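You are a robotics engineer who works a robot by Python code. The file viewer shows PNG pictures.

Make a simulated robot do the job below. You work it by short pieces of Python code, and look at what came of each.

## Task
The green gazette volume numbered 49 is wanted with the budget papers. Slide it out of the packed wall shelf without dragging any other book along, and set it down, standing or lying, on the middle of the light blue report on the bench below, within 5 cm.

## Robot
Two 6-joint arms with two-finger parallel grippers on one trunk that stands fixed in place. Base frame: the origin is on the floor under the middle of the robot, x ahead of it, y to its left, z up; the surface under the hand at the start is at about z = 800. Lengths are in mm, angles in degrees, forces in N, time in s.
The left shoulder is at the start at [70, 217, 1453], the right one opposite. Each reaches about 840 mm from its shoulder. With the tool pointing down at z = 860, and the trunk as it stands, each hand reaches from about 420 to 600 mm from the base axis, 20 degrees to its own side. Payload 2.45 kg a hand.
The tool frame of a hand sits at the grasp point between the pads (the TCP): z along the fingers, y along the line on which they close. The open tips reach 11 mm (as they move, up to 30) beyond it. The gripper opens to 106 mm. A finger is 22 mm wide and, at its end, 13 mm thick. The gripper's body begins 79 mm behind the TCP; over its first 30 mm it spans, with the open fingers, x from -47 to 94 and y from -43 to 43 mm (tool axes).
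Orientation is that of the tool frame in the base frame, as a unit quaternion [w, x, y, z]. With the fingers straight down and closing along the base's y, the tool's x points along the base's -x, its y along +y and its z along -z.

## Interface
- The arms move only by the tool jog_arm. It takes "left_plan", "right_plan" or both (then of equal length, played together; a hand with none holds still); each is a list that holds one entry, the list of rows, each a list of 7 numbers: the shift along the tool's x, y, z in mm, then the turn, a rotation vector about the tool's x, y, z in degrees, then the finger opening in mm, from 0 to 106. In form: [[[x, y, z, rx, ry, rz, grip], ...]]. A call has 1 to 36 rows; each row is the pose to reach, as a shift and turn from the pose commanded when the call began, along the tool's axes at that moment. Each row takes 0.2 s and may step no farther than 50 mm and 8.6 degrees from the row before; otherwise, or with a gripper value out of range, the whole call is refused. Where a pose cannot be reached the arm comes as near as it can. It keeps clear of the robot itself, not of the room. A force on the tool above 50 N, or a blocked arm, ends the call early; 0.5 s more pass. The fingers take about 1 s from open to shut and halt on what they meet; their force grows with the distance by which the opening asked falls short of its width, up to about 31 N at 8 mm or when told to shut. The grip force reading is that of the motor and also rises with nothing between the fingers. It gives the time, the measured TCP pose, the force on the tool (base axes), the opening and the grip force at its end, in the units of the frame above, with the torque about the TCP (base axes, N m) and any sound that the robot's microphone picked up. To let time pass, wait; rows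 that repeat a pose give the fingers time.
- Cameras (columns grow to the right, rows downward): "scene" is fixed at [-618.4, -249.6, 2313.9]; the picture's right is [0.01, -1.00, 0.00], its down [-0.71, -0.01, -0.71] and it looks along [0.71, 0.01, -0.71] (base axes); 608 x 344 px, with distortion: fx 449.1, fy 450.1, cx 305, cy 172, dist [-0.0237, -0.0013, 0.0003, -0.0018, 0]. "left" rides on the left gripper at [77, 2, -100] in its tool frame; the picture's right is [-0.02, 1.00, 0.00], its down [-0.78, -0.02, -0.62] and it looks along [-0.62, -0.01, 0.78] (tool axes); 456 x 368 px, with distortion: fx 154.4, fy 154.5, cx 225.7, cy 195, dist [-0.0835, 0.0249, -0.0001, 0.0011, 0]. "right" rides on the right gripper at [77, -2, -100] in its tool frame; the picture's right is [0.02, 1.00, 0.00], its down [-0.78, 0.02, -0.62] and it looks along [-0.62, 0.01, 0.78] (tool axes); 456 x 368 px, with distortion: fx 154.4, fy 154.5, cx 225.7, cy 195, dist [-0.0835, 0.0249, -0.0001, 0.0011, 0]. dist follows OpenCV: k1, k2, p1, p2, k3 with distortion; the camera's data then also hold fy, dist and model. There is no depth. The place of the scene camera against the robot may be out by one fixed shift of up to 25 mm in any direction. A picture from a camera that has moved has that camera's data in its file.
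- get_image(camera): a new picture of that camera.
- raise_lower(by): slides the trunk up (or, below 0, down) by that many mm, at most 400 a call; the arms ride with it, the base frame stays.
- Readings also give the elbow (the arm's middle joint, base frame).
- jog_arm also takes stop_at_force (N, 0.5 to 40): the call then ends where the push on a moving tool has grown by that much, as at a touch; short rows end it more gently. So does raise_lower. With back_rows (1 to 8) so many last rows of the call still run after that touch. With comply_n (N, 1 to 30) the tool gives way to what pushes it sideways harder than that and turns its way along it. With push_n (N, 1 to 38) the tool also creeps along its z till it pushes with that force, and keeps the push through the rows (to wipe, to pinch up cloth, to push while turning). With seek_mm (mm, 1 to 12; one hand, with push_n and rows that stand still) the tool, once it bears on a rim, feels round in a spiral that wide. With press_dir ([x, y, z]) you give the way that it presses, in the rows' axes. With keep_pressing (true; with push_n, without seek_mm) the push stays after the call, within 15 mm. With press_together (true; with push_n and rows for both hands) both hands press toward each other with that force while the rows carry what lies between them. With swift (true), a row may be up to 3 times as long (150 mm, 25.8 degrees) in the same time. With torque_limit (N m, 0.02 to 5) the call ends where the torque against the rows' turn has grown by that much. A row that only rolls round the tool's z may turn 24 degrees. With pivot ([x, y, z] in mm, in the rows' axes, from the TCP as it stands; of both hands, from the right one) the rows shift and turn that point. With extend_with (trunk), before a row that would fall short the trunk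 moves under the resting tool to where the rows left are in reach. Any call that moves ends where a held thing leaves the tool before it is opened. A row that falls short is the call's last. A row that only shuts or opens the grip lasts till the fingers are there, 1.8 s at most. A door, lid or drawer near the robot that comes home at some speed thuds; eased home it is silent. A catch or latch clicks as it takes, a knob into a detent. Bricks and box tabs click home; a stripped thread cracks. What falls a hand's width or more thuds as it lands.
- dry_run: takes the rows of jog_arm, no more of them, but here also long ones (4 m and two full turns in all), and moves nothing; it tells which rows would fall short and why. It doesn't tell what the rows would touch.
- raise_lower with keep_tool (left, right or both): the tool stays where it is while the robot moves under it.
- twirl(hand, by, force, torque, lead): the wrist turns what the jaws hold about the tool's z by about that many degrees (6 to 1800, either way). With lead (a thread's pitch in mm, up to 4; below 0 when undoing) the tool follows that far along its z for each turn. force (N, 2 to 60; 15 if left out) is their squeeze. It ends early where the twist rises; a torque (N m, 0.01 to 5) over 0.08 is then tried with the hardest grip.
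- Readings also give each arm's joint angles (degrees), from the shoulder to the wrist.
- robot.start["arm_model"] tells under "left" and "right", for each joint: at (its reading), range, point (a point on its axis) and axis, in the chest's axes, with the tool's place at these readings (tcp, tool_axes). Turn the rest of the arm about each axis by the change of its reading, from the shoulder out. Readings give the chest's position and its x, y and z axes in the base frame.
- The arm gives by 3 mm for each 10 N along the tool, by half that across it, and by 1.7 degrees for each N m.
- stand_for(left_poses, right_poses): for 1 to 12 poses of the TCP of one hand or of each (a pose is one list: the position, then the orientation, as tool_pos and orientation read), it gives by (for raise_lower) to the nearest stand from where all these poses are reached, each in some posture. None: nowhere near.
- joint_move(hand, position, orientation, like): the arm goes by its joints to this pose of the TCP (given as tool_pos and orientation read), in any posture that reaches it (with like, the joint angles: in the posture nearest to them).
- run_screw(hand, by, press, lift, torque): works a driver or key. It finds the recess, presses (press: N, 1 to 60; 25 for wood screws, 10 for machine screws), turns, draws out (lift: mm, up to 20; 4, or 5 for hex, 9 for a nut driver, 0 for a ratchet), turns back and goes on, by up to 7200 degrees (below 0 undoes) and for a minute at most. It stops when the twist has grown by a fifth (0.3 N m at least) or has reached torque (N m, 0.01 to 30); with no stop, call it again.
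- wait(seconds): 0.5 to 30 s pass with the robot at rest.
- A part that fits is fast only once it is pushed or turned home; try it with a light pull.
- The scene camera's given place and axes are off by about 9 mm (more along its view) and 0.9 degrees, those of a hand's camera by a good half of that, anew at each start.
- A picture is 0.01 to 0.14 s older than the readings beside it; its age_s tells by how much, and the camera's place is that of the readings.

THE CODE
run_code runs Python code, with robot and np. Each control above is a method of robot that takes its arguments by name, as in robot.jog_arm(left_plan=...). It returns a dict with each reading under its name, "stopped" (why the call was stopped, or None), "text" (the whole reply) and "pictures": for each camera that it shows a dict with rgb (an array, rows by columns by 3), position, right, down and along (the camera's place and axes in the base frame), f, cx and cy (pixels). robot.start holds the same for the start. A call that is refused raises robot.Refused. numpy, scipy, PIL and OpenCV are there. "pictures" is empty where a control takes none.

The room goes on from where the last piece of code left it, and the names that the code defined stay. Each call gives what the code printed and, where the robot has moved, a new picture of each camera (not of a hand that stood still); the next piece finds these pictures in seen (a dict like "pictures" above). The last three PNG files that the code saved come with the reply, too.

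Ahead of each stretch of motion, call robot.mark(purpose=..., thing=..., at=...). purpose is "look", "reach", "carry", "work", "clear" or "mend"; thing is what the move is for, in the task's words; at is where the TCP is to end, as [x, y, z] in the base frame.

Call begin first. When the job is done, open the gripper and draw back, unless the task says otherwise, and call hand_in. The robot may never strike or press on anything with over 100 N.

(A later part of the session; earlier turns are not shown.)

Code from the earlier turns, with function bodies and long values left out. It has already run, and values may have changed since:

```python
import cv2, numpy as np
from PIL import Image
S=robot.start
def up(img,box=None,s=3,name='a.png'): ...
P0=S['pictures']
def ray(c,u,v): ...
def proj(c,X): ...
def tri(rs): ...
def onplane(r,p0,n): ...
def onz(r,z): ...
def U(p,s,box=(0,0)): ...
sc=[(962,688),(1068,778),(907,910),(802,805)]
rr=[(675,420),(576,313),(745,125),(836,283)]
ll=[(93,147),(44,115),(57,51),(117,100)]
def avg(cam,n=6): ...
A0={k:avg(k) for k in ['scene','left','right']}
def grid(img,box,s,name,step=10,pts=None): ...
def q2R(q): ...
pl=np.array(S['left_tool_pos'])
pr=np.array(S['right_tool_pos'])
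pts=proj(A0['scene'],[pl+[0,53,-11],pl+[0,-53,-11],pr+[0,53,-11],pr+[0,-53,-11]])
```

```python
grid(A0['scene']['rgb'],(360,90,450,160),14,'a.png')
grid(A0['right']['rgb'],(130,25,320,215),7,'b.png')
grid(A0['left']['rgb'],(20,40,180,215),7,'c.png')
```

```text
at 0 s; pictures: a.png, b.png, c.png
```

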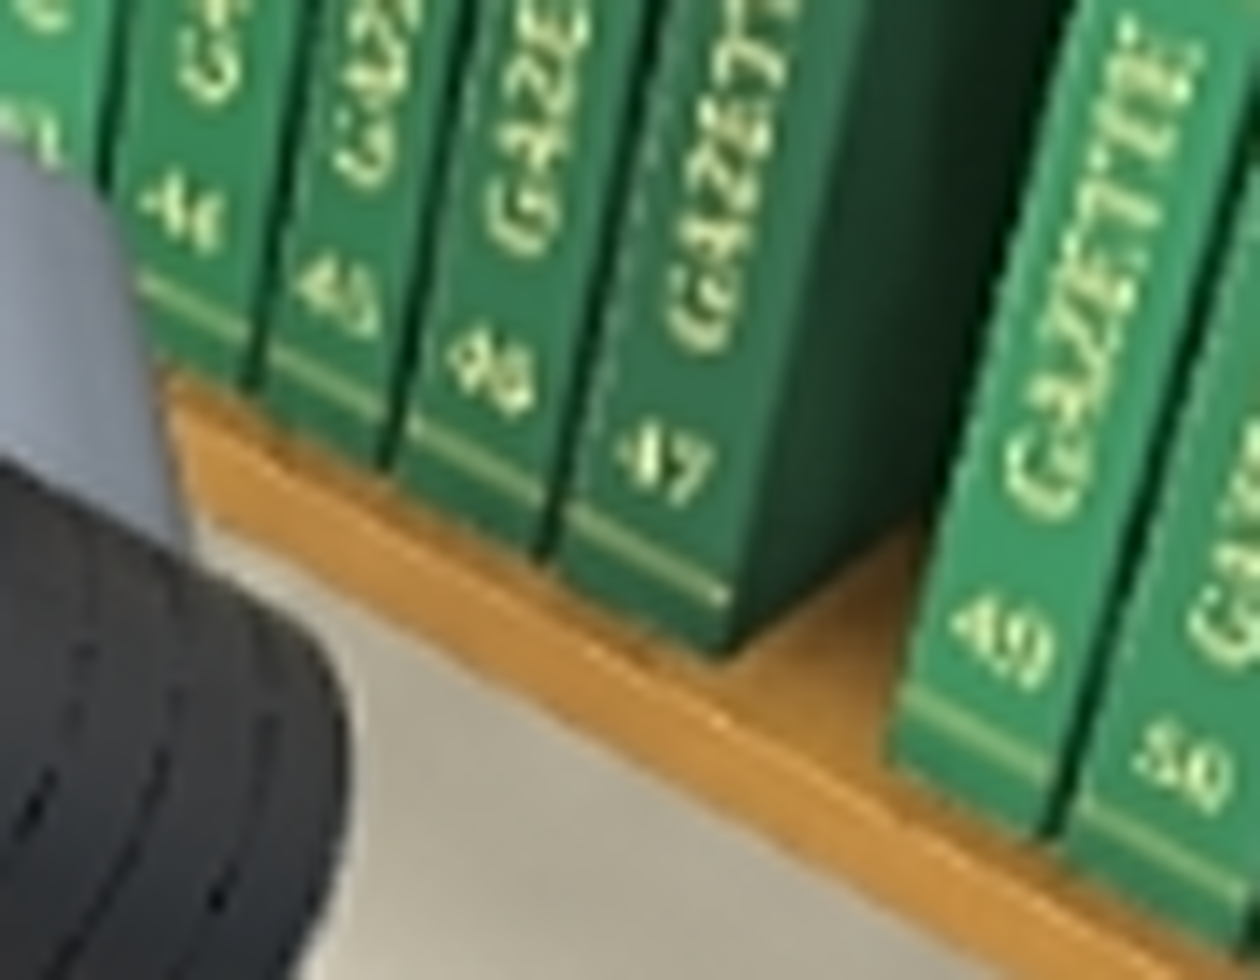

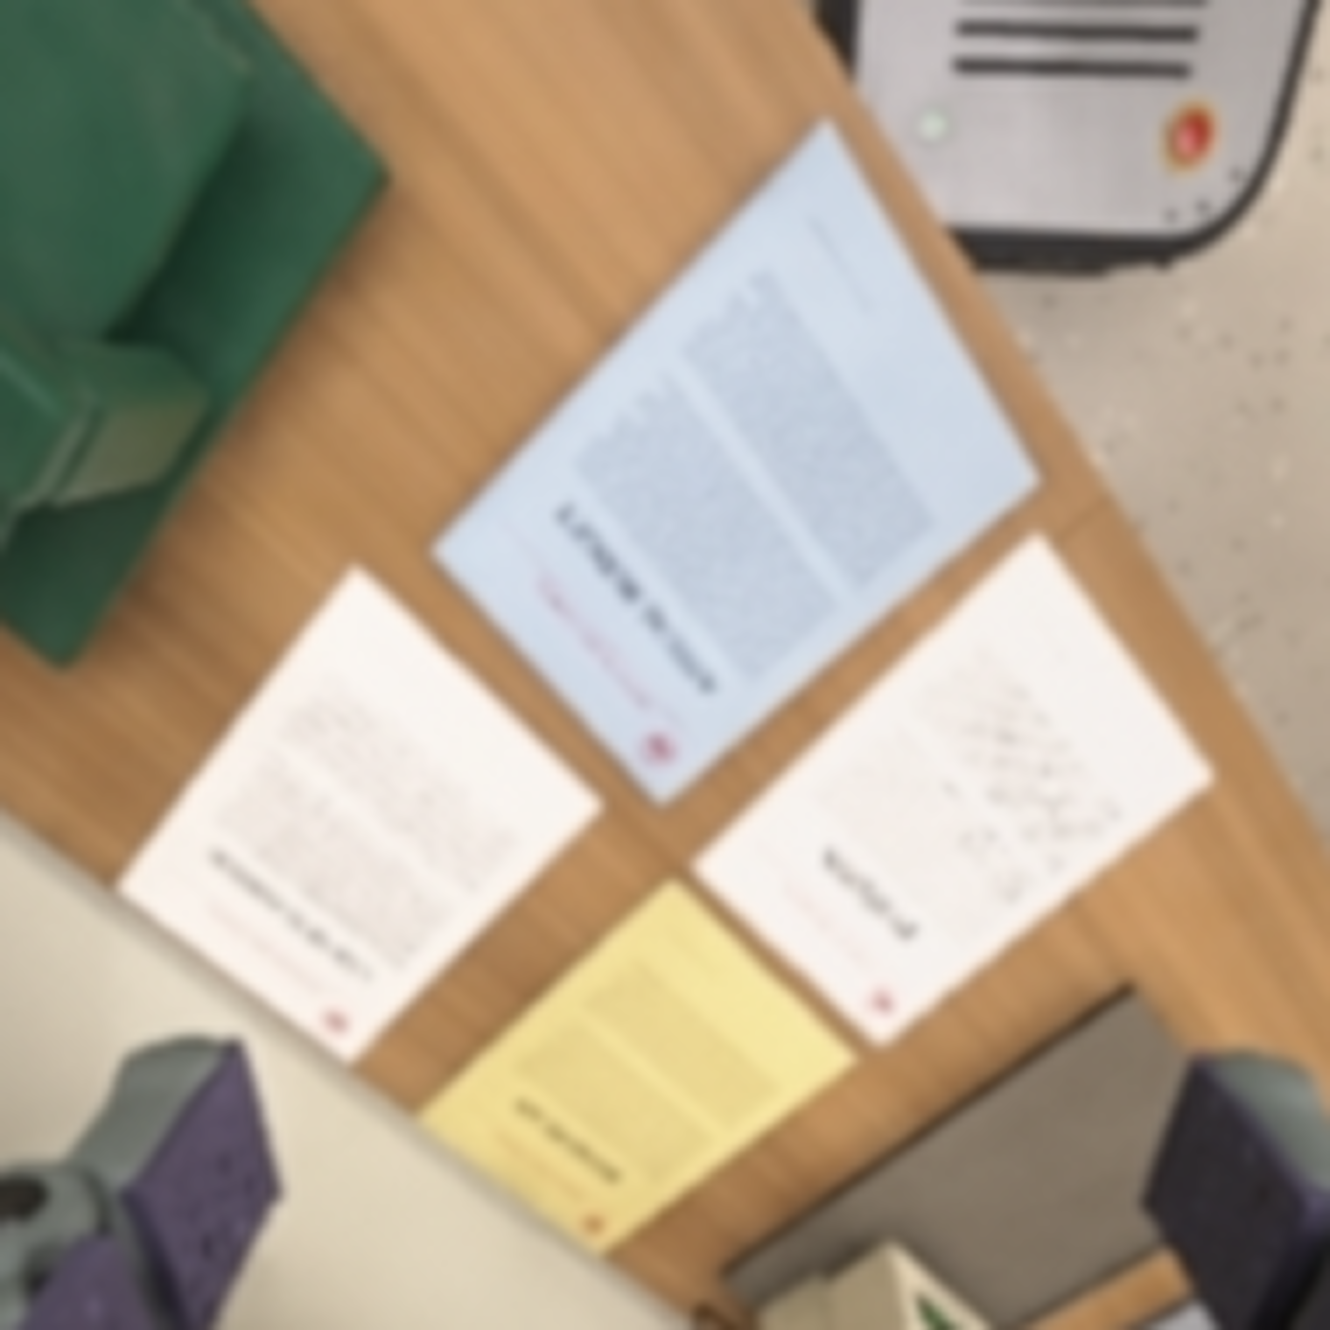

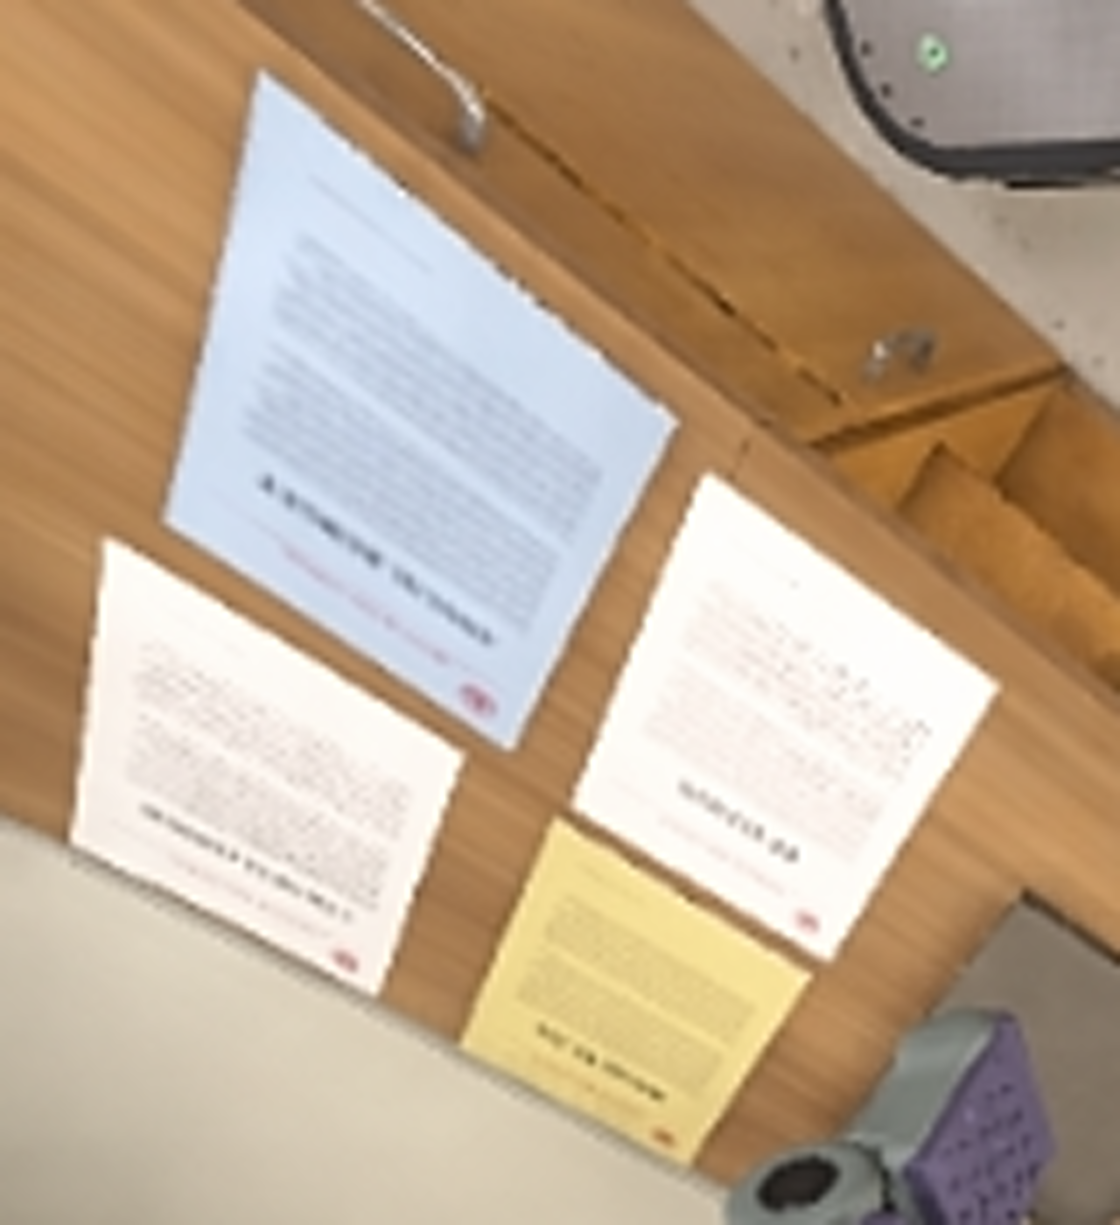

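```python
from scipy.optimize import least_squares
from scipy.spatial.transform import Rotation as Rot
def sC(p):return U(p,7,(240,170))
def rC(p):return U(p,7,(130,25))
def lC(p):return U(p,7,(20,40))
def sB(p):return U(p,14,(360,90))
def rB(p):return U(p,6,(0,180))
# views: name -> (camera kind, picture)
V={'s0':('scene',A0['scene']),'r0':('right',A0['right']),'l0':('left',A0['left'])}
OB={
'b1':{'s0':sC((567,413)),'r0':rC((662,808)),'l0':lC((513,751))},
'b2':{'s0':sC((816,627)),'r0':rC((430,551)),'l0':lC((164,521))},
'b3':{'s0':sC((435,939)),'r0':rC((828,116)),'l0':lC((261,69))},
'b4':{'s0':sC((189,690)),'r0':rC((1042,484)),'l0':lC((680,422))},
'blogo':{'s0':sC((571,464)),'r0':rC((657,747)),'l0':lC((478,699))},
'w1':{'s0':sC((936,168)),'r0':rC((350,1066)),'l0':lC((375,997))},
'w2':{'s0':sC((1191,345)),'r0':rC((115,888)),'l0':lC((71,845))},
'w3':{'s0':sC((897,622)),'r0':rC((355,564)),'l0':lC((106,537))},
'w4':{'s0':sC((633,415)),'r0':rC((604,803)),'l0':lC((465,755))},
'wlogo':{'s0':sC((946,210)),'r0':rC((336,1020)),'l0':lC((345,960))},
'v1':{'s0':sC((185,650)),'r0':rC((1038,531)),'l0':lC((707,472))},
'v2':{'r0':rC((1216,775)),'l0':lC((1000,686))},
'v3':{'r0':rC((883,1050)),'l0':lC((829,963))},
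'v4':{'r0':rC((691,866)),'l0':lC((571,806))},
'y1':{'s0':sC((857,110)),'r0':rC((415,1117)),'l0':lC((461,1047))},
'led':{'r0':rC((931,126)),'l0':lC((932,51))},
'estop':{'r0':rC((1191,136)),'l0':U((757,182),4)},
'n44':{'s0':sB((185,212)),'r0':rB((585,750))},
'n45':{'s0':sB((338,295)),'r0':rB((295,695))},
'g45':{'s0':sB((245,392)),'r0':rB((580,508))},
'g56':{'s0':sB((385,470)),'r0':rB((378,422))},
'g67':{'s0':sB((540,562)),'r0':rB((65,322))},
'band45':{'s0':sB((257,342)),'r0':rB((535,580))},
'band56':{'s0':sB((398,420)),'r0':rB((290,510))},
}
flat=['b1','b2','b3','b4','blogo','w1','w2','w3','w4','wlogo','v1','v2','v3','v4','y1']
KN=[('s0',pl+[0,53,-11],U((381,745),12,(55,80)),1.0),('s0',pl+[-11,-53,-11],U((797,768),12,(55,80)),1.0),('s0',pr+[-11,53,-11],U((293,860),10,(280,60)),1.0)]
def corr(c,p):
    # p: shift in the camera's axes, then turn in the camera's axes (deg)
    M=np.stack([c['right'],c['down'],c['along']],1)
    u,_,vt=np.linalg.svd(M);M=u@vt
    d=dict(c);d['position']=np.array(c['position'])+M@p[:3]
    M2=M@Rot.from_rotvec(np.radians(p[3:])).as_matrix()
    d['right'],d['down'],d['along']=M2.T;return d
kinds=['scene','right','left']
def BA(extra=None):
    names=list(OB)
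    X0=np.array([tri([ray(V[v][1],*uv) for v,uv in OB[n].items()])[0] for n in names])
    def res(x):
        cp={k:x[6*i:6*i+6] for i,k in enumerate(kinds)};zb=x[18]
        X=x[19:].reshape(-1,3);r=[]
        C={v:corr(V[v][1],cp[V[v][0]]) for v in V}
        for v in V:
            idx=[i for i,n in enumerate(names) if v in OB[n]]
            if idx: r+=list(((proj(C[v],X[idx])-np.array([OB[names[i]][v] for i in idx]))/0.4).ravel())
        for i,n in enumerate(names):
            if n in flat: r.append((X[i,2]-zb)/1.5)
        for v,P,uv,sg in KN: r+=list((proj(C[v],P)[0]-uv)/sg)
        r+=list(cp['scene']/[15,15,17,.6,.6,.6])
        for k in kinds[1:]: r+=list(cp[k]/[3,3,4,.4,.4,.4])
        if extra: r+=list(extra(dict(zip(names,X))))
        return np.array(r)
    o=least_squares(res,np.r_[np.zeros(18),800,X0.ravel()],loss='soft_l1')
    x=o.x;cp={k:x[6*i:6*i+6] for i,k in enumerate(kinds)}
    print('rms',np.sqrt(np.mean(o.fun**2)),'zb',x[18]);print({k:np.round(v,2).tolist() for k,v in cp.items()})
    return cp,dict(zip(names,x[19:].reshape(-1,3))),x[18]
CP,X,zb=BA()
for n in X: print(n,X[n])
print([np.linalg.norm(X[a]-X[b]) for a,b in [('b1','b2'),('b2','b3'),('b3','b4'),('b4','b1'),('w1','w2'),('w2','w3')]])
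```

```text
rms 0.4590634807221601 zb 806.7848337886041
{'scene': [10.36, 1.55, -11.18, 0.51, 0.85, -0.13], 'right': [-1.62, 0.61, 6.04, 0.05, -0.11, 0.2], 'left': [-0.56, -3.69, -3.15, 0.3, 0.05, 0.21]}
b1 [ 573.1 -343.3  806.9]
b2 [ 417.2 -484.1  808.1]
b3 [ 219.3 -265.1  807.3]
b4 [ 375.1 -124.5  806.5]
blogo [ 533.4 -346.3  807.4]
w1 [ 779.7 -590.8  807. ]
w2 [ 632.1 -736.8  806.9]
w3 [ 425.1 -530.8  805.9]
w4 [ 572.5 -382.8  806.4]
wlogo [ 741.5 -593.7  806.8]
v1 [ 401.6 -120.4  805.9]
v2 [542.5  32.7 806.6]
v3 [ 759.9 -168.4  807. ]
v4 [ 615.5 -321.7  806.4]
y1 [ 831.8 -543.8  806.8]
led [ 140.5 -114.8  253.4]
estop [141.6 115.6 259.3]
n44 [ 524.7 -481.4 1489.2]
n45 [ 494.5 -511.8 1489.6]
g45 [ 507.5 -497.5 1452. ]
g56 [ 482.8 -526.6 1448.7]
g67 [ 452.2 -556.9 1448.3]
band45 [ 509.1 -498.5 1465.7]
band56 [ 482.1 -526.7 1465.7]
[np.float64(210.0965928211051), np.float64(295.1759669140632), np.float64(209.8383650152443), np.float64(295.14082381677497), np.float64(207.60357520276023), np.float64(292.03988318169036)]
at 0 s; pictures: none, as the robot has not moved
```

```python
Cs=corr(A0['scene'],CP['scene'])
def s5(p):return U(p,5,(320,0))
def s10(p):return U(p,10,(390,40))
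zs=1449
bot=[sB((245,392)),sB((385,470)),sB((540,562)),sB((720,660)),sB((885,757)),sB((1035,838)),s5((645,790)),s5((707,825)),s5((775,865)),s5((853,905)),s5((918,942)),s5((995,987)),s5((1080,1035)),s5((1152,1075)),s5((1230,1122))]
B=np.array([onz(ray(Cs,*p),zs) for p in bot]);print(B)
c=B.mean(0);u,s_,vt=np.linalg.svd(B-c);t=vt[0]*np.sign(vt[0][0]);print('angle',np.degrees(np.arctan2(t[1],t[0])))
n=np.array([t[1],-t[0],0]);print(t,n,(B-c)@n, c@n)
def sh(P): P=np.array(P);return np.array([P@t,P@n,P[2]])
for nm,p in dict(t49L=(500,385),t49R=(622,440),t50L=(617,560),t50R=(760,625),t47L=(222,293),t47R=(355,352),b49L=(335,1040),b49R=(443,1100),b47R=(215,970),b50L=(460,1108)).items():
    P=onplane(ray(Cs,*s10(p)),c,n);print(nm,P,sh(P))
z49=onplane(ray(Cs,*s10((622,440))),c,n)[2]
for p in [(812,165),(932,215)]: print('back',sh(onz(ray(Cs,*s10(p)),z49)))
for p in [(385,0),(900,203),(1440,410)]: print('upper shelf lower edge',sh(onplane(ray(Cs,*s5(p)),c-12*n,n)))
for p in [(530,0),(1060,192),(1440,345)]: print('upper shelf top edge',sh(onplane(ray(Cs,*s5(p)),c-12*n,n)))
for p in [(400,530),(720,722),(1130,970)]: print('shelf top edge',sh(onz(ray(Cs,*sB(p)),zs)))
for k in ['b1','b2','b3','b4','w1','w2','y1']: print(k,sh(X[k]))
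ctr=np.mean([X[k] for k in ['b1','b2','b3','b4']],0);print(ctr,sh(ctr))
```

```text
[[ 511.9 -498.3 1449. ]
 [ 484.  -526.6 1449. ]
 [ 452.  -556.7 1449. ]
 [ 419.2 -591.1 1449. ]
 [ 387.6 -621.2 1449. ]
 [ 362.1 -648.2 1449. ]
 [ 327.  -685.2 1449. ]
 [ 298.1 -714.3 1449. ]
 [ 266.  -744.8 1449. ]
 [ 235.2 -780.  1449. ]
 [ 207.5 -807.6 1449. ]
 [ 174.8 -839.  1449. ]
 [ 141.3 -872.8 1449. ]
 [ 114.4 -900.8 1449. ]
 [  83.7 -929.1 1449. ]]
angle 45.37908422979558
[0.7 0.7 0. ] [ 0.7 -0.7  0. ] [ 0.7  0.7 -0.9 -0.1 -1.4 -0.6  0.4  0.2 -1.1  1.6  1.3  0.1  0.   0.5
 -1.5] 713.6585803145997
t49L [ 388.9 -622.  1675.7] [-169.5  713.7 1675.7]
t49R [ 362.9 -648.2 1676.2] [-206.5  713.7 1676.2]
t50L [ 357.6 -653.7 1642.6] [-214.1  713.7 1642.6]
t50R [ 327.7 -683.9 1643.6] [-256.6  713.7 1643.6]
t47L [ 449.6 -560.4 1665.2] [ -83.   713.7 1665.2]
t47R [ 419.3 -591.2 1666.1] [-126.3  713.7 1666.1]
b49L [ 388.5 -622.4 1448.5] [-170.1  713.7 1448.5]
b49R [ 361.8 -649.4 1448.7] [-208.1  713.7 1448.7]
b47R [ 419.2 -591.3 1449.5] [-126.4  713.7 1449.5]
b50L [ 357.8 -653.5 1449.2] [-213.8  713.7 1449.2]
back [-169.6  876.  1676.2]
back [-207.2  876.3 1676.2]
upper shelf lower edge [  -8.   701.7 1839.4]
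upper shelf lower edge [-293.6  701.7 1837.4]
upper shelf lower edge [-527.9  701.7 1839.5]
upper shelf top edge [ -89.8  701.7 1865.4]
upper shelf top edge [-357.7  701.7 1867.6]
upper shelf top edge [-516.6  701.7 1864.1]
shelf top edge [ -50.2  699.6 1449. ]
shelf top edge [-138.3  696.4 1449. ]
shelf top edge [-243.7  692.1 1449. ]
b1 [158.2 649.1 806.9]
b2 [-51.5 637.  808.1]
b3 [-34.6 342.3 807.3]
b4 [174.9 354.4 806.5]
w1 [127.1 970.  807. ]
w2 [-80.5 967.4 806.9]
y1 [197.2 974.1 806.8]
[ 396.2 -304.3  807.2] [ 61.7 495.7 807.2]
at 0 s; pictures: none, as the robot has not moved
```

```python
AM=S['arm_model']['right']
at=np.array(AM['at']);JP=np.array(AM['point']);JA=np.array(AM['axis']);RG=np.array(AM['range'])
TA=np.array(AM['tool_axes']);print(TA)
chest=np.array(S['chest position']);CA=np.array(S['chest axes']).T
act=[0,1,3,4,5,6]
def rotm(a,th):
    a=a/np.linalg.norm(a);K=np.array([[0,-a[2],a[1]],[a[2],0,-a[0]],[-a[1],a[0],0]])
    return np.eye(3)+np.sin(th)*K+(1-np.cos(th))*K@K
def fk(q,dz=0,full=False):
    R=np.eye(3);p=np.zeros(3);pts=[]
    for i in range(7):
        pts.append(R@JP[i]+p)
        if i==2: continue
        Ri=rotm(JA[i],np.radians(q[i]-at[i]))
        p=R@(JP[i]-Ri@JP[i])+p;R=R@Ri
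    P=R@np.array(AM['tcp'])+p;Rt=R@TA.T
    o=chest+[0,0,dz]
    if full: return CA@P+o,CA@Rt,[CA@a+o for a in pts]
    return CA@P+o,CA@Rt
print(fk(at))
def ik(P,R,dz,q0):
    def f(x):
        q=np.zeros(7);q[act]=x;p,r=fk(q,dz)
        return np.r_[p-P,200*Rot.from_matrix(r@R.T).as_rotvec()]
    o=least_squares(f,np.clip(np.array(q0,float)[act],RG[act,0]+.01,RG[act,1]-.01),bounds=(RG[act,0],RG[act,1]),max_nfev=60)
    q=np.zeros(7);q[act]=o.x;return q,np.linalg.norm(o.fun)
def allik(P,R,dz,N=14):
    rng=np.random.default_rng(0);sol=[]
    for i in range(N):
        q,e=ik(P,R,dz,at if i==0 else rng.uniform(RG[:,0],RG[:,1]))
        if e<1 and not any(np.abs(q-s).max()<3 for s in sol): sol.append(q)
    return sol
Z=np.array([0,0,1.])
def W(a,b,z): return a*t+b*n+z*Z
def toolR(yaw,tilt,camup=False):
    h=np.array([np.cos(np.radians(yaw)),np.sin(np.radians(yaw)),0]);th=np.radians(tilt)
    z=h*np.cos(th)-Z*np.sin(th);y=np.cross(Z,h)
    if camup:y=-y
    return np.stack([np.cross(y,z),y,z],1)
yaw0=np.degrees(np.arctan2(n[1],n[0]));print(yaw0)
import time;t0=time.time()
for tilt in [20,35]:
  for dz in [0,-200]:
    for nn in [780,600]:
        for q in allik(W(-188.5,nn,1668),toolR(yaw0,tilt),dz): print(tilt,dz,nn,q,fk(q,dz,True)[2][3])
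print(time.time()-t0)
```

```text
[[-1.  0. -0.]
 [ 0.  1.  0.]
 [ 0.  0. -1.]]
(array([ 399.1, -338.8, 1445.1]), array([[-1.,  0.,  0.],
       [ 0.,  1.,  0.],
       [-0.,  0., -1.]]))
-44.62091577020442
20 0 780 [ 45.1 100.2   0.   90.1  57.5 -76.8  30.7] [  53.7 -510.3 1510.2]
20 0 780 [ 63.8  79.8   0.   90.1  38.4 -90.8  18.1] [ 130.9 -510.3 1455.1]
20 -200 780 [146.6  31.5   0.   17.2 -31.9 -79.8 -12.6] [ 185.1 -373.1 1480. ]
35 0 780 [ 20.5 125.2   0.   73.8  93.4 -69.9  27.3] [  37.9 -460.5 1623. ]
35 0 780 [  92.4   54.8    0.    73.8    7.6 -110.7   -4.7] [ 240.6 -460.5 1488.6]
35 0 600 [  61.2  110.2    0.   107.8   78.7 -107.    38.2] [  -5.4 -496.8 1527.3]
7.0655741691589355
at 0 s; pictures: none, as the robot has not moved
```

```python
RGw=RG.copy()
def ikfast(P,R,dz,q0,it=40):
    q=np.array(q0,float)
    for k in range(it):
        Rr=np.eye(3);p=np.zeros(3);ax=[];pt=[]
        for i in act:
            ax.append(Rr@JA[i]);pt.append(Rr@JP[i]+p)
            Ri=rotm(JA[i],np.radians(q[i]-at[i]));p=Rr@(JP[i]-Ri@JP[i])+p;Rr=Rr@Ri
        Pc=Rr@np.array(AM['tcp'])+p;Rt=Rr@TA.T
        Pd=CA.T@(P-chest-[0,0,dz]);Rd=CA.T@R
        e=np.r_[Pd-Pc,200*cv2.Rodrigues(Rd@Rt.T)[0].ravel()]
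        if np.linalg.norm(e)<0.3:break
        ax=np.array(ax);pt=np.array(pt)
        J=np.r_[np.cross(ax,Pc-pt).T,200*ax.T]
        d=np.degrees(np.linalg.solve(J.T@J+25*np.eye(6),J.T@e))
        d*=min(1,25/np.abs(d).max());q[act]+=d
    return q,np.linalg.norm(e)
def wrap(q): 
    q=q.copy();mid=RG.mean(1);return (q-mid+180)%360-180+mid
def margin(q): return np.minimum(q-RG[:,0],RG[:,1]-q)[act].min()
def allik(P,R,dz,N=16,mm=0):
    rng=np.random.default_rng(0);sol=[]
    for i in range(N):
        q,e=ikfast(P,R,dz,at if i==0 else rng.uniform(RG[:,0],RG[:,1]));q=wrap(q)
        if e<1 and margin(q)>mm and not any(np.abs(q-s).max()<3 for s in sol): sol.append(q)
    return sol
t0=time.time()
for cu in [False,True]:
 for tilt in [0,10,20,30,40,50]:
  for dz in [15,-50,-100,-150]:
    R=toolR(yaw0,tilt,cu)
    for q in allik(W(-188.5,780,1668),R,dz):
        q0=q.copy();last=780;ql=q
        for nn in range(770,560,-10):
            q,e=ikfast(W(-188.5,nn,1668),R,dz,q)
            if e>1 or margin(q)<0:break
            last=nn;ql=q
        if last<=640: print(cu,tilt,dz,last,q0,ql,round(margin(ql)))
print(time.time()-t0)
```

```text
False 0 -150 570 [ 25.9 127.9   0.   77.7  72.1 -45.3  40. ] [ 60.5 129.9   0.  110.1  74.7 -73.7  42.4] 17
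False 0 -150 600 [ 97.3  52.1   0.   77.7   7.3 -82.9  -6.7] [ 100.8   53.5    0.   107.1    9.2 -114.6   -4.9] 0
False 10 -100 570 [ 27.6 125.1   0.   79.7  76.4 -54.3  35.9] [ 63.3 124.2   0.  112.4  77.  -85.4  40.8] 23
False 10 -150 570 [ 17.9 135.7   0.   67.1  93.4 -49.7  28.3] [ 52.6 140.8   0.  101.2  91.1 -72.7  38.1] 6
False 20 -50 570 [ 27.9 122.4   0.   80.4  80.1 -62.4  33. ] [ 66.8 114.9   0.  114.3  76.1 -99.4  39.7] 16
False 20 -100 570 [ 18.1 133.7   0.   68.3  96.4 -57.8  26.3] [ 54.1 136.3   0.  103.4  93.  -82.5  38. ] 11
False 20 -150 580 [  7.9 141.8   0.   52.  112.4 -58.1  15.8] [ 43.9 146.4   0.   90.  103.5 -75.8  31.5] 1
False 30 -50 570 [ 16.9 131.6   0.   68.2  99.3 -65.2  24.5] [ 55.7 129.8   0.  105.3  93.1 -93.   38.7] 17
False 30 -100 570 [  6.9 139.9   0.   52.6 114.  -65.7  15.1] [ 45.9 143.    0.   93.5 105.1 -85.1  32.7] 4
False 40 15 570 [ 17.1 126.4   0.   70.7  98.2 -72.3  25. ] [  63.5  110.8    0.   110.1   83.8 -112.9   40.7] 2
False 40 -50 570 [  4.5 138.    0.   51.9 116.1 -72.7  14.1] [ 46.7 137.2   0.   95.7 104.9 -94.   34.5] 10
False 40 -100 570 [-12.4 144.9   0.   23.5 131.9 -80.3   0.7] [ 37.7 147.    0.   82.7 114.5 -90.9  27.1] 0
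False 50 15 570 [  3.7 133.7   0.   55.  115.1 -78.1  15.4] [  51.4  124.1    0.   101.1   99.2 -106.8   39. ] 8
False 50 -50 570 [-17.  143.1   0.   20.6 133.9 -87.7  -0.6] [ 38.2 141.5   0.   85.5 113.9 -98.4  29.7] 5
True 0 -150 570 [  26.   127.8    0.    77.7   72.1  -45.4 -140.1] [  60.5  129.9    0.   110.1   74.7  -73.8 -137.6] 17
True 10 -100 570 [  27.6  125.     0.    79.8   76.4  -54.3 -144.2] [  63.3  124.1    0.   112.5   77.   -85.4 -139.2] 23
True 10 -150 570 [  18.   135.7    0.    67.1   93.4  -49.7 -151.7] [  52.6  140.8    0.   101.2   91.1  -72.7 -141.9] 6
True 20 -50 570 [  27.9  122.3    0.    80.4   80.   -62.4 -147. ] [  66.8  114.9    0.   114.4   76.1  -99.4 -140.3] 16
True 20 -100 570 [  18.1  133.7    0.    68.4   96.4  -57.8 -153.7] [  54.1  136.3    0.   103.4   93.   -82.5 -142. ] 11
True 20 -150 580 [   7.9  141.8    0.    52.   112.4  -58.1 -164.2] [  43.9  146.4    0.    90.1  103.5  -75.8 -148.4] 1
True 30 -50 570 [  16.9  131.6    0.    68.3   99.3  -65.2 -155.5] [  55.7  129.7    0.   105.4   93.1  -93.1 -141.2] 17
True 30 -100 570 [   6.9  139.9    0.    52.7  114.   -65.7 -164.9] [  45.9  143.     0.    93.5  105.1  -85.1 -147.3] 4
True 40 15 570 [  17.2  126.4    0.    70.7   98.2  -72.3 -154.9] [  63.5  110.8    0.   110.1   83.8 -113.  -139.3] 2
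True 40 -50 570 [   4.5  138.     0.    52.   116.1  -72.7 -165.9] [  46.7  137.2    0.    95.8  104.9  -94.  -145.5] 10
True 50 15 570 [   3.7  133.7    0.    55.   115.1  -78.1 -164.6] [  51.4  124.1    0.   101.1   99.2 -106.8 -141. ] 8
11.681444644927979
at 0 s; pictures: none, as the robot has not moved
```

```python
t0=time.time()
tilt=20
for yw in [-70,-45,-20,0,20,45]:
    h=np.array([np.cos(np.radians(yw)),np.sin(np.radians(yw)),0])
    P=ctr-15*h;P[2]=1026
    for dz in [0,-75,-200,-350,-500,-650]:
        for q in allik(P,toolR(yw,tilt),dz,mm=2):
            pts=fk(q,dz,True)[2]
            print(yw,dz,q,'m',round(margin(q)),'elb',pts[3],'wr',pts[5])
print(time.time()-t0)
```

```text
-45 0 [-34.4 -19.3   0.  111.8 -91.  -36.6  85.9] m 4 elb [ -63.9 -118.8 1203.4] wr [ 241.3 -149.5 1100.2]
-45 0 [-34.4 -19.4   0.  111.9  89.   36.6 -94.1] m 4 elb [ -63.9 -118.7 1203.4] wr [ 241.4 -149.4 1100.3]
-20 0 [-43.3   4.    0.  117.7 -72.  -21.3  81.8] m 23 elb [-111.9 -238.  1215.5] wr [ 190.4 -229.4 1100.2]
-20 0 [-43.3   4.    0.  117.8 108.   21.3 -98.2] m 23 elb [-112.  -237.9 1215.6] wr [ 190.4 -229.3 1100.4]
-20 -75 [-47.5   7.    0.  133.1 -50.6 -28.6  60.7] m 11 elb [-127.6 -253.5 1155.5] wr [ 190.4 -229.4 1100.2]
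-20 -75 [ -47.5    7.     0.   133.1  129.4   28.6 -119.3] m 11 elb [-127.6 -253.6 1155.5] wr [ 190.5 -229.4 1100.4]
0 0 [-47.5  28.7   0.  116.4 -82.1 -12.9 107.8] m 18 elb [-102.2 -360.4 1253.7] wr [ 177.2 -304.3 1100.2]
0 0 [-47.5  28.7   0.  116.4  98.1  12.9 -72.4] m 18 elb [-102.2 -360.4 1253.7] wr [ 177.3 -304.2 1100.4]
0 -75 [-57.1  55.2   0.  131.6 -61.3 -34.4 105.3] m 9 elb [ -56.3 -461.8 1259.7] wr [ 177.3 -304.3 1100.2]
0 -75 [-57.1  55.2   0.  131.6 118.8  34.4 -74.7] m 9 elb [ -56.4 -461.7 1259.6] wr [ 177.3 -304.2 1100.3]
0 -650 [ 53.7 136.2   0.  127.4 119.8 -49.9  33.3] m 11 elb [ -85.3 -423.4  952.9] wr [ 177.2 -304.2 1100.2]
0 -650 [  53.7  136.2    0.   127.3  -60.2   49.9 -146.7] m 5 elb [ -85.2 -423.4  953. ] wr [ 177.3 -304.3 1100.3]
20 0 [-48.4  48.4   0.  109.8  27.9  13.8   7.8] m 18 elb [ -57.8 -440.1 1298.8] wr [ 190.4 -379.1 1100.2]
45 0 [-38.6  55.2   0.   95.8 -25.   37.5  57.8] m 17 elb [ -12.6 -461.9 1300.8] wr [ 241.4 -459.1 1100.2]
45 0 [ -38.7   55.3    0.    95.9  155.1  -37.5 -122.2] m 9 elb [ -12.5 -462.  1301. ] wr [ 241.5 -459.  1100.4]
11.013563871383667
at 0 s; pictures: none, as the robot has not moved
```

```python
Cr=corr(A0['right'],CP['right']);Rr0=q2R(S['right_orientation'])
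def totool(c,P,R):
    d=dict(c);d['position']=R.T@(np.array(c['position'])-P)
    for k in ['right','down','along']: d[k]=R.T@np.array(c[k])
    return d
Ct=totool(Cr,pr,Rr0);Ct0=totool(A0['right'],pr,Rr0);print(Ct['position'],Ct0['position'])
grid(A0['right']['rgb'],(70,165,190,330),7,'a.png')
grid(A0['right']['rgb'],(285,165,405,330),7,'b.png')
for yw in [-45,-30,-15,0,15,30,45]:
    h=np.array([np.cos(np.radians(yw)),np.sin(np.radians(yw)),0])
    P=ctr-15*h;P[2]=1026
    out=[]
    for dz in range(-400,-860,-50):
        q,e=ikfast(P,toolR(yw,20),dz,[53.7,136.2,0,127.4,119.8,-49.9,33.3],80)
        out.append(round(margin(q)) if e<1 else None)
    print(yw,out)
```

```text
[ 74.5  -2.4 -94.1] [ 78.8  -0.9 -98.5]
-45 [None, None, None, -105, -73, -60, -53, -48, -45, -42]
-30 [None, None, -106, -60, -49, -43, -40, -38, -37, -36]
-15 [None, None, None, -4, -9, -18, -23, -25, -27, -28]
0 [None, None, None, None, None, 11, -4, -12, -17, -20]
15 [None, None, None, None, None, 21, 13, 0, -8, -15]
30 [None, None, None, None, None, None, 13, -6, -18, -25]
45 [None, None, None, None, None, None, -3, -19, -29, -37]
at 0 s; pictures: a.png, b.png
```

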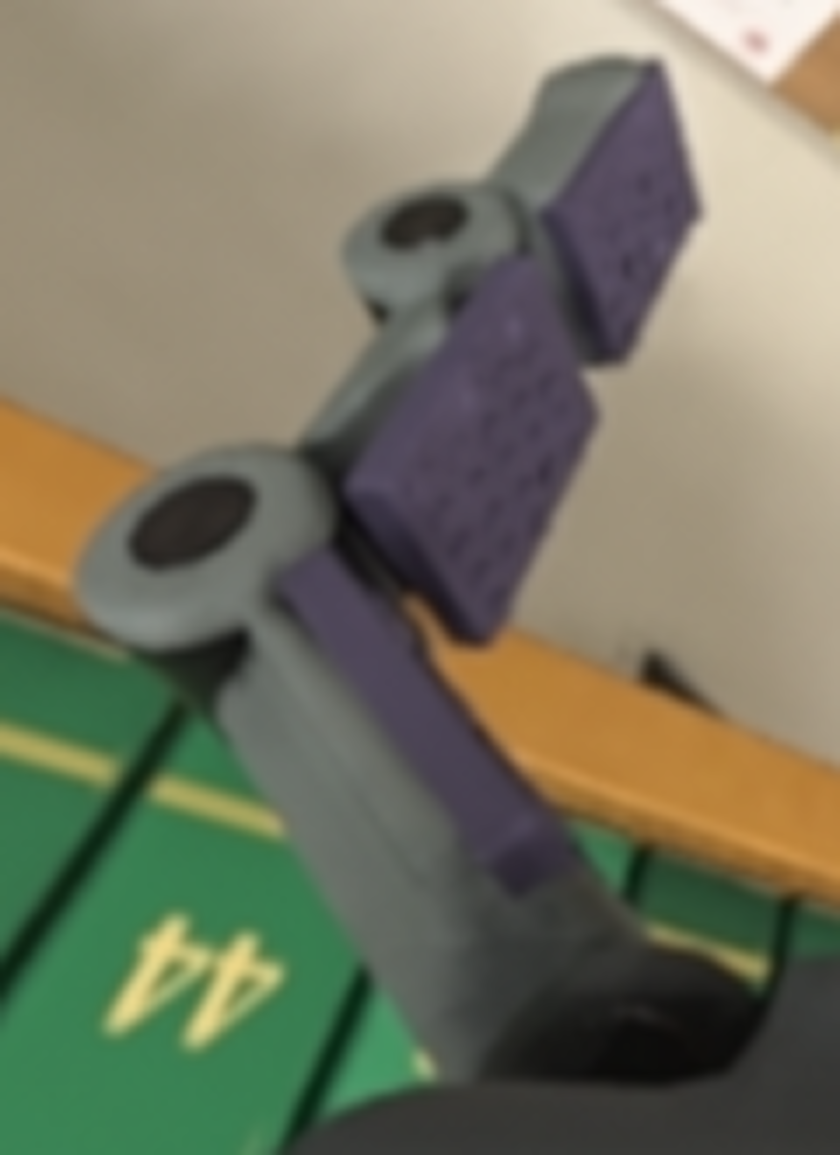

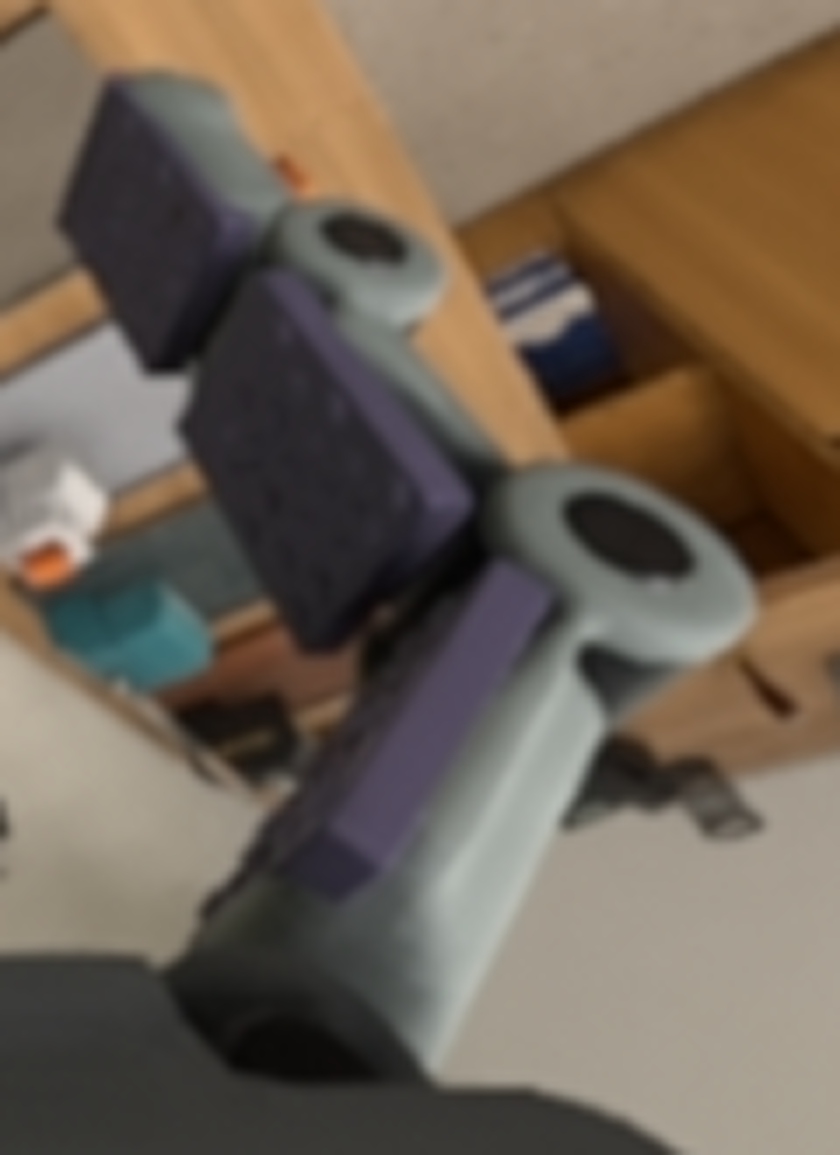

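```python
fa=lambda p:U(p,7,(70,165));fb=lambda p:U(p,7,(285,165))
for C in [Ct0,Ct]:
    print('--')
    for nm,a,b in [('tipnear',(660,62),(108,80)),('tipfar',(702,213),(58,222)),('d-back near',(562,215),(215,228)),('d-back far',(625,360),(150,372)),('m-front near',(532,262),(265,275)),('m-back near',(385,495),(425,510)),('m-back far',(490,640),(305,648)),('kn1',(425,220),(365,238)),('kn2',(192,522),(630,533))]:
        oa,da=ray(C,*fa(a));ob,db=ray(C,*fb(b))
        print(nm,onplane((oa,da),[0,-53,0],[0,1,0]),onplane((ob,db),[0,53,0],[0,1,0]),' x=11:',onplane((oa,da),[11,0,0],[1,0,0]),onplane((ob,db),[11,0,0],[1,0,0]))
print(proj(Cs,[[0,0,1750],[100,-100,1750]]))
```

```text
--
tipnear [ 10.5 -53.   16.5] [23.7 53.  -6.1]  x=11: [ 11.  -52.6  15.6] [11.  65.4 15.2]
tipfar [-14.2 -53.   17.5] [ 5.5 53.  -6.4]  x=11: [ 11.  -38.9 -13.9] [ 11.   48.9 -13.3]
d-back near [ 11.2 -53.  -14.9] [ 23.9  53.  -30. ]  x=11: [ 11.  -53.2 -14.6] [ 11.   65.6 -13.9]
d-back far [-11.8 -53.  -12.9] [  7.1  53.  -30.6]  x=11: [ 11.  -39.9 -34.4] [ 11.   50.1 -34.3]
m-front near [ 11.4 -53.  -22.3] [ 25.3  53.  -37.6]  x=11: [ 11.  -53.3 -21.9] [ 11.   67.4 -21.2]
m-back near [ 12.3 -53.  -50.2] [ 24.8  53.  -59.3]  x=11: [ 11.  -54.  -49.2] [ 11.   66.8 -49.3]
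m-back far [-10.  -53.  -49.2] [  7.9  53.  -59.1]  x=11: [ 11.  -40.7 -60.9] [ 11.   50.7 -60.8]
kn1 [ 25.4 -53.  -33.4] [ 34.5  53.  -44.1]  x=11: [ 11.  -67.1 -15.8] [ 11.   81.6 -15.2]
kn2 [ 26.  -53.  -62.6] [ 35.   53.  -68.2]  x=11: [ 11.  -67.9 -52.3] [ 11.   82.6 -51.6]
--
tipnear [  8.7 -53.   17.2] [17.6 53.   1.2]  x=11: [ 11.  -51.3  13.3] [11.  59.4 12.2]
tipfar [-15. -53.  18.] [-1.3 53.   1. ]  x=11: [ 11.  -38.3 -14.6] [ 11.   44.  -14.4]
d-back near [  9.4 -53.  -13.2] [ 17.7  53.  -23.5]  x=11: [ 11.  -51.8 -15.1] [ 11.   59.6 -15.1]
d-back far [-12.6 -53.  -11.4] [  0.3  53.  -24. ]  x=11: [ 11.  -39.3 -33.8] [ 11.   45.  -34.1]
m-front near [  9.7 -53.  -20.4] [ 19.2  53.  -31.3]  x=11: [ 11.  -52.  -21.9] [ 11.   61.2 -21.9]
m-back near [ 10.5 -53.  -47.4] [ 18.7  53.  -53.7]  x=11: [ 11.  -52.6 -47.7] [ 11.   60.6 -48.1]
m-back far [-10.9 -53.  -46.5] [  1.2  53.  -53.4]  x=11: [ 11.  -40.  -58.7] [ 11.   45.6 -58.8]
kn1 [ 23.2 -53.  -31. ] [ 28.7  53.  -38.1]  x=11: [ 11.  -65.  -16.1] [ 11.   74.4 -16.4]
kn2 [ 23.7 -53.  -59.3] [ 29.2  53.  -62.9]  x=11: [ 11.  -65.7 -50.6] [ 11.   75.3 -50.4]
[[163.7 153.9]
 [223.7 121.4]]
at 0 s; pictures: none, as the robot has not moved
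```

```python
FING=[((660,62),(108,80),1,0),((702,213),(58,222),-1,0),((562,215),(215,228),1,1),((625,360),(150,372),-1,1),((532,262),(265,275),1,2),((385,495),(425,510),1,3),((490,640),(305,648),-1,3)]
def fingres(p,g):
    C=corr(Ct0,p);r=[]
    for a,b,sx,k in FING:
        q=proj(C,[[sx*g[4],-53,g[k]],[sx*g[4],53,g[k]]])
        r+=list((q[0]-fa(a))/.8)+list((q[1]-fb(b))/.8)
    return r+[(g[0]-11)/1.5,(g[4]-10.7)/.7]
def BA(extra=None):
    names=list(OB)
    X0=np.array([tri([ray(V[v][1],*uv) for v,uv in OB[n_].items()])[0] for n_ in names])
    def res(x):
        cp={k:x[6*i:6*i+6] for i,k in enumerate(kinds)};zb=x[18]
        X=x[24:].reshape(-1,3);r=[]
        C={v:corr(V[v][1],cp[V[v][0]]) for v in V}
        for v in V:
            idx=[i for i,n_ in enumerate(names) if v in OB[n_]]
            if idx: r+=list(((proj(C[v],X[idx])-np.array([OB[names[i]][v] for i in idx]))/0.45).ravel())
        for i,n_ in enumerate(names):
            if n_ in flat: r.append((X[i,2]-zb)/1.5)
        for v,P,uv,sg in KN: r+=list((proj(C[v],P)[0]-uv)/sg)
        r+=list(cp['scene']/[15,15,17,.6,.6,.6])
        for k in kinds[1:]: r+=list(cp[k]/[3,3,4,.4,.4,.4])
        r+=fingres(cp['right'],x[19:24])
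        if extra: r+=list(extra(dict(zip(names,X))))
        return np.array(r)
    o=least_squares(res,np.r_[np.zeros(18),800,11,-14,-21,-48,11,X0.ravel()],loss='soft_l1')
    x=o.x;cp={k:x[6*i:6*i+6] for i,k in enumerate(kinds)}
    print('rms',np.sqrt(np.mean(o.fun**2)),'zb',x[18],'fing',x[19:24]);print({k:np.round(v,2).tolist() for k,v in cp.items()})
    return cp,dict(zip(names,x[24:].reshape(-1,3))),x[18]
CP,X,zb=BA()
Cs=corr(A0['scene'],CP['scene']);zs=np.mean([X[k][2] for k in ['g45','g56','g67']])
B=np.array([onz(ray(Cs,*p),zs) for p in bot]);c=B.mean(0);u,s_,vt=np.linalg.svd(B-c);t=vt[0]*np.sign(vt[0][0]);n=np.array([t[1],-t[0],0]);yaw0=np.degrees(np.arctan2(n[1],n[0]));print(yaw0,zs)
for nm,p in dict(t49L=(500,385),t49R=(622,440),t50L=(617,560),t47R=(355,352)).items(): print(nm,sh(onplane(ray(Cs,*s10(p)),c,n)))
ctr=np.mean([X[k] for k in ['b1','b2','b3','b4']],0);print(ctr)
from scipy.spatial.transform import Slerp
def rows_from(P0_,R0_,poses,grips):
    return [[*map(float,R0_.T@(P-P0_)),*map(float,np.degrees(Rot.from_matrix(R0_.T@R).as_rotvec())),float(g)] for (P,R),g in zip(poses,grips)]
def ease(N,a=.25):
    s=np.linspace(0,1,401);v=np.minimum(1,np.minimum(s,1-s)/a+.08);c_=np.cumsum(v);c_=(c_-c_[0])/(c_[-1]-c_[0])
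    return np.interp(np.arange(1,N+1)/N,s,c_)
def chk(poses,q,dz):
    for P,R in poses:
        q,e=ikfast(P,R,dz,q);pts=fk(q,dz,True)[2]
        print(sh(P),q,'e%.1f m%.0f'%(e,margin(q)),'elb',sh(pts[3]))
    return q
Pg=W(-189,635,1738);Rg=toolR(yaw0,20)
ss=ease(16);sl=Slerp([0,1],Rot.from_matrix([Rr0,Rg]))
poses=[(pr+(Pg-pr)*s,sl(s).as_matrix()) for s in ss]
chk(poses,at,0)
rows=rows_from(pr,Rr0,poses,106+(54-106)*ss)
print(robot.dry_run(right_plan=[rows])['text'])
```

```text
rms 0.5653277521557122 zb 796.6035361584953 fing [ 10.7 -15.3 -22.6 -46.9   9.8]
{'scene': [12.68, -0.37, -17.91, 0.4, 0.89, -0.19], 'right': [-5.61, 2.28, 11.77, 0.2, -0.15, 0.13], 'left': [-0.09, -2.61, -0.51, 0.33, 0.16, 0.25]}
-44.46676962478468 1445.1179348107387
t49L [-172.2  721.5 1674.2]
t49R [-209.5  721.5 1674.6]
t50L [-217.3  721.5 1640.7]
t47R [-128.6  721.5 1664.4]
[ 399.7 -308.8  797. ]
[  36.1  526.4 1449.9] [  5.2 146.2   0.  108.7 145.  -78.7  11.2] e0.1 m1 elb [-219.1  323.7 1700.7]
[  27.7  530.4 1460.6] [  8.3 144.1   0.  109.3 142.  -79.5  13.7] e0.0 m3 elb [-234.4  320.9 1694.6]
[  14.8  536.7 1477.1] [ 13.  140.9   0.  110.  137.3 -81.1  17.2] e0.0 m6 elb [-256.1  317.2 1683.7]
[  -2.3  544.9 1499. ] [ 19.1 137.1   0.  110.6 131.4 -83.4  21.2] e0.0 m10 elb [-280.7  313.5 1667.6]
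[ -20.5  553.7 1522.2] [ 25.  133.5   0.  110.8 125.5 -85.9  24.8] e0.0 m13 elb [-301.7  311.  1650.2]
[ -38.6  562.4 1545.5] [ 30.4 130.5   0.  110.7 119.9 -88.2  27.6] e0.0 m16 elb [-318.   309.4 1633.7]
[ -56.7  571.2 1568.7] [ 35.2 128.1   0.  110.4 114.5 -90.1  29.7] e0.0 m19 elb [-330.3  308.4 1618.9]
[ -74.9  579.9 1591.9] [ 39.4 126.1   0.  109.8 109.3 -91.3  31.2] e0.0 m21 elb [-339.5  307.6 1606.2]
[ -93.   588.7 1615.2] [ 43.  124.6   0.  109.  104.2 -92.   32.4] e0.0 m22 elb [-346.4  307.  1595.7]
[-111.2  597.5 1638.4] [ 46.1 123.5   0.  108.1  99.2 -91.9  33.3] e0.0 m23 elb [-351.5  306.4 1587.2]
[-129.3  606.2 1661.6] [ 48.6 122.7   0.  107.1  94.3 -91.3  34.1] e0.0 m24 elb [-355.4  305.9 1580.4]
[-147.5  615.  1684.8] [ 50.5 122.1   0.  105.9  89.4 -90.   34.9] e0.0 m25 elb [-358.1  305.6 1575.2]
[-164.5  623.2 1706.6] [ 51.8 121.7   0.  104.6  84.8 -88.2  35.8] e0.0 m25 elb [-359.9  305.4 1571.7]
[-177.2  629.3 1722.9] [ 52.5 121.4   0.  103.5  81.5 -86.6  36.6] e0.0 m26 elb [-360.8  305.3 1569.8]
[-185.4  633.2 1733.4] [ 52.9 121.3   0.  102.8  79.3 -85.4  37.2] e0.3 m26 elb [-361.3  305.2 1568.9]
[-189.  635. 1738.] [ 52.9 121.3   0.  102.5  78.4 -84.8  37.5] e0.1 m26 elb [-361.3  305.2 1568.8]
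every row is in reach
at 0 s; pictures: scene
```

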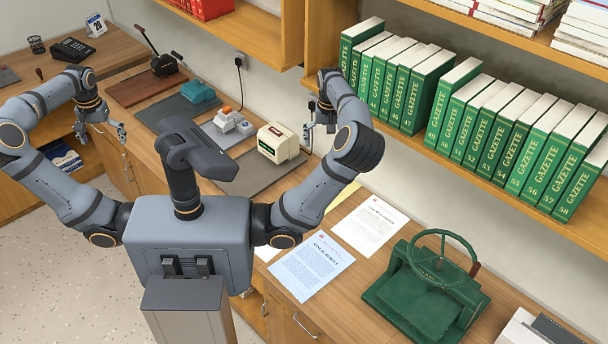

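```python
Pg=W(-190,638,1738)
poses=[(pr+(Pg-pr)*s,sl(s).as_matrix()) for s in ss]
rows=rows_from(pr,Rr0,poses,106+(54-106)*ss)
robot.mark(purpose='reach',thing='green gazette volume 49',at=[float(v) for v in Pg])
r1=robot.jog_arm(right_plan=[rows]);print(r1['text'])
A1={k:avg(k) for k in ['scene','right']}
up(A1['right']['rgb'],None,3,'a.png');up(A1['scene']['rgb'],(320,0,560,200),6,'b.png')
```

```text
clock: 4.6
left_tool_pos: [400.8, 335.9, 1443.7]
left_orientation: [0.001, 0.0, 1.0, 0.0]
left_wrist_force: [0.2, 0.2, -0.6]
left_torque: [0.0, -0.02, 0.0]
left_opening: 105.8
left_gripper_force: 0.1
left_joint angles: [4.2, 146.6, 0.0, 109.1, 145.9, -78.1, 10.6]
left_elbow: [81.9, 380.1, 1702.7]
right_tool_pos: [320.0, -582.7, 1737.4]
right_orientation: [0.531, 0.31, 0.758, -0.216]
right_wrist_force: [0.7, 0.5, 0.2]
right_torque: [-0.01, 0.02, 0.03]
right_opening: 54.7
right_gripper_force: 0.0
right_joint angles: [53.9, 120.4, 0.0, 102.3, 77.8, -85.6, 36.8]
right_elbow: [-31.3, -473.2, 1563.7]
right joints allow a turn about the tool's z of: [130.0, -210.0]
trunk travel left (down, up): [-925.0, 15.0]
chest position: [1.5, -1.0, 1451.6]
chest axes: [[1.0, 0.0, -0.0011], [0.0, 1.0, 0.0005], [0.0011, -0.0005, 1.0]]
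at 5 s; pictures: scene, right, a.png, b.png
```

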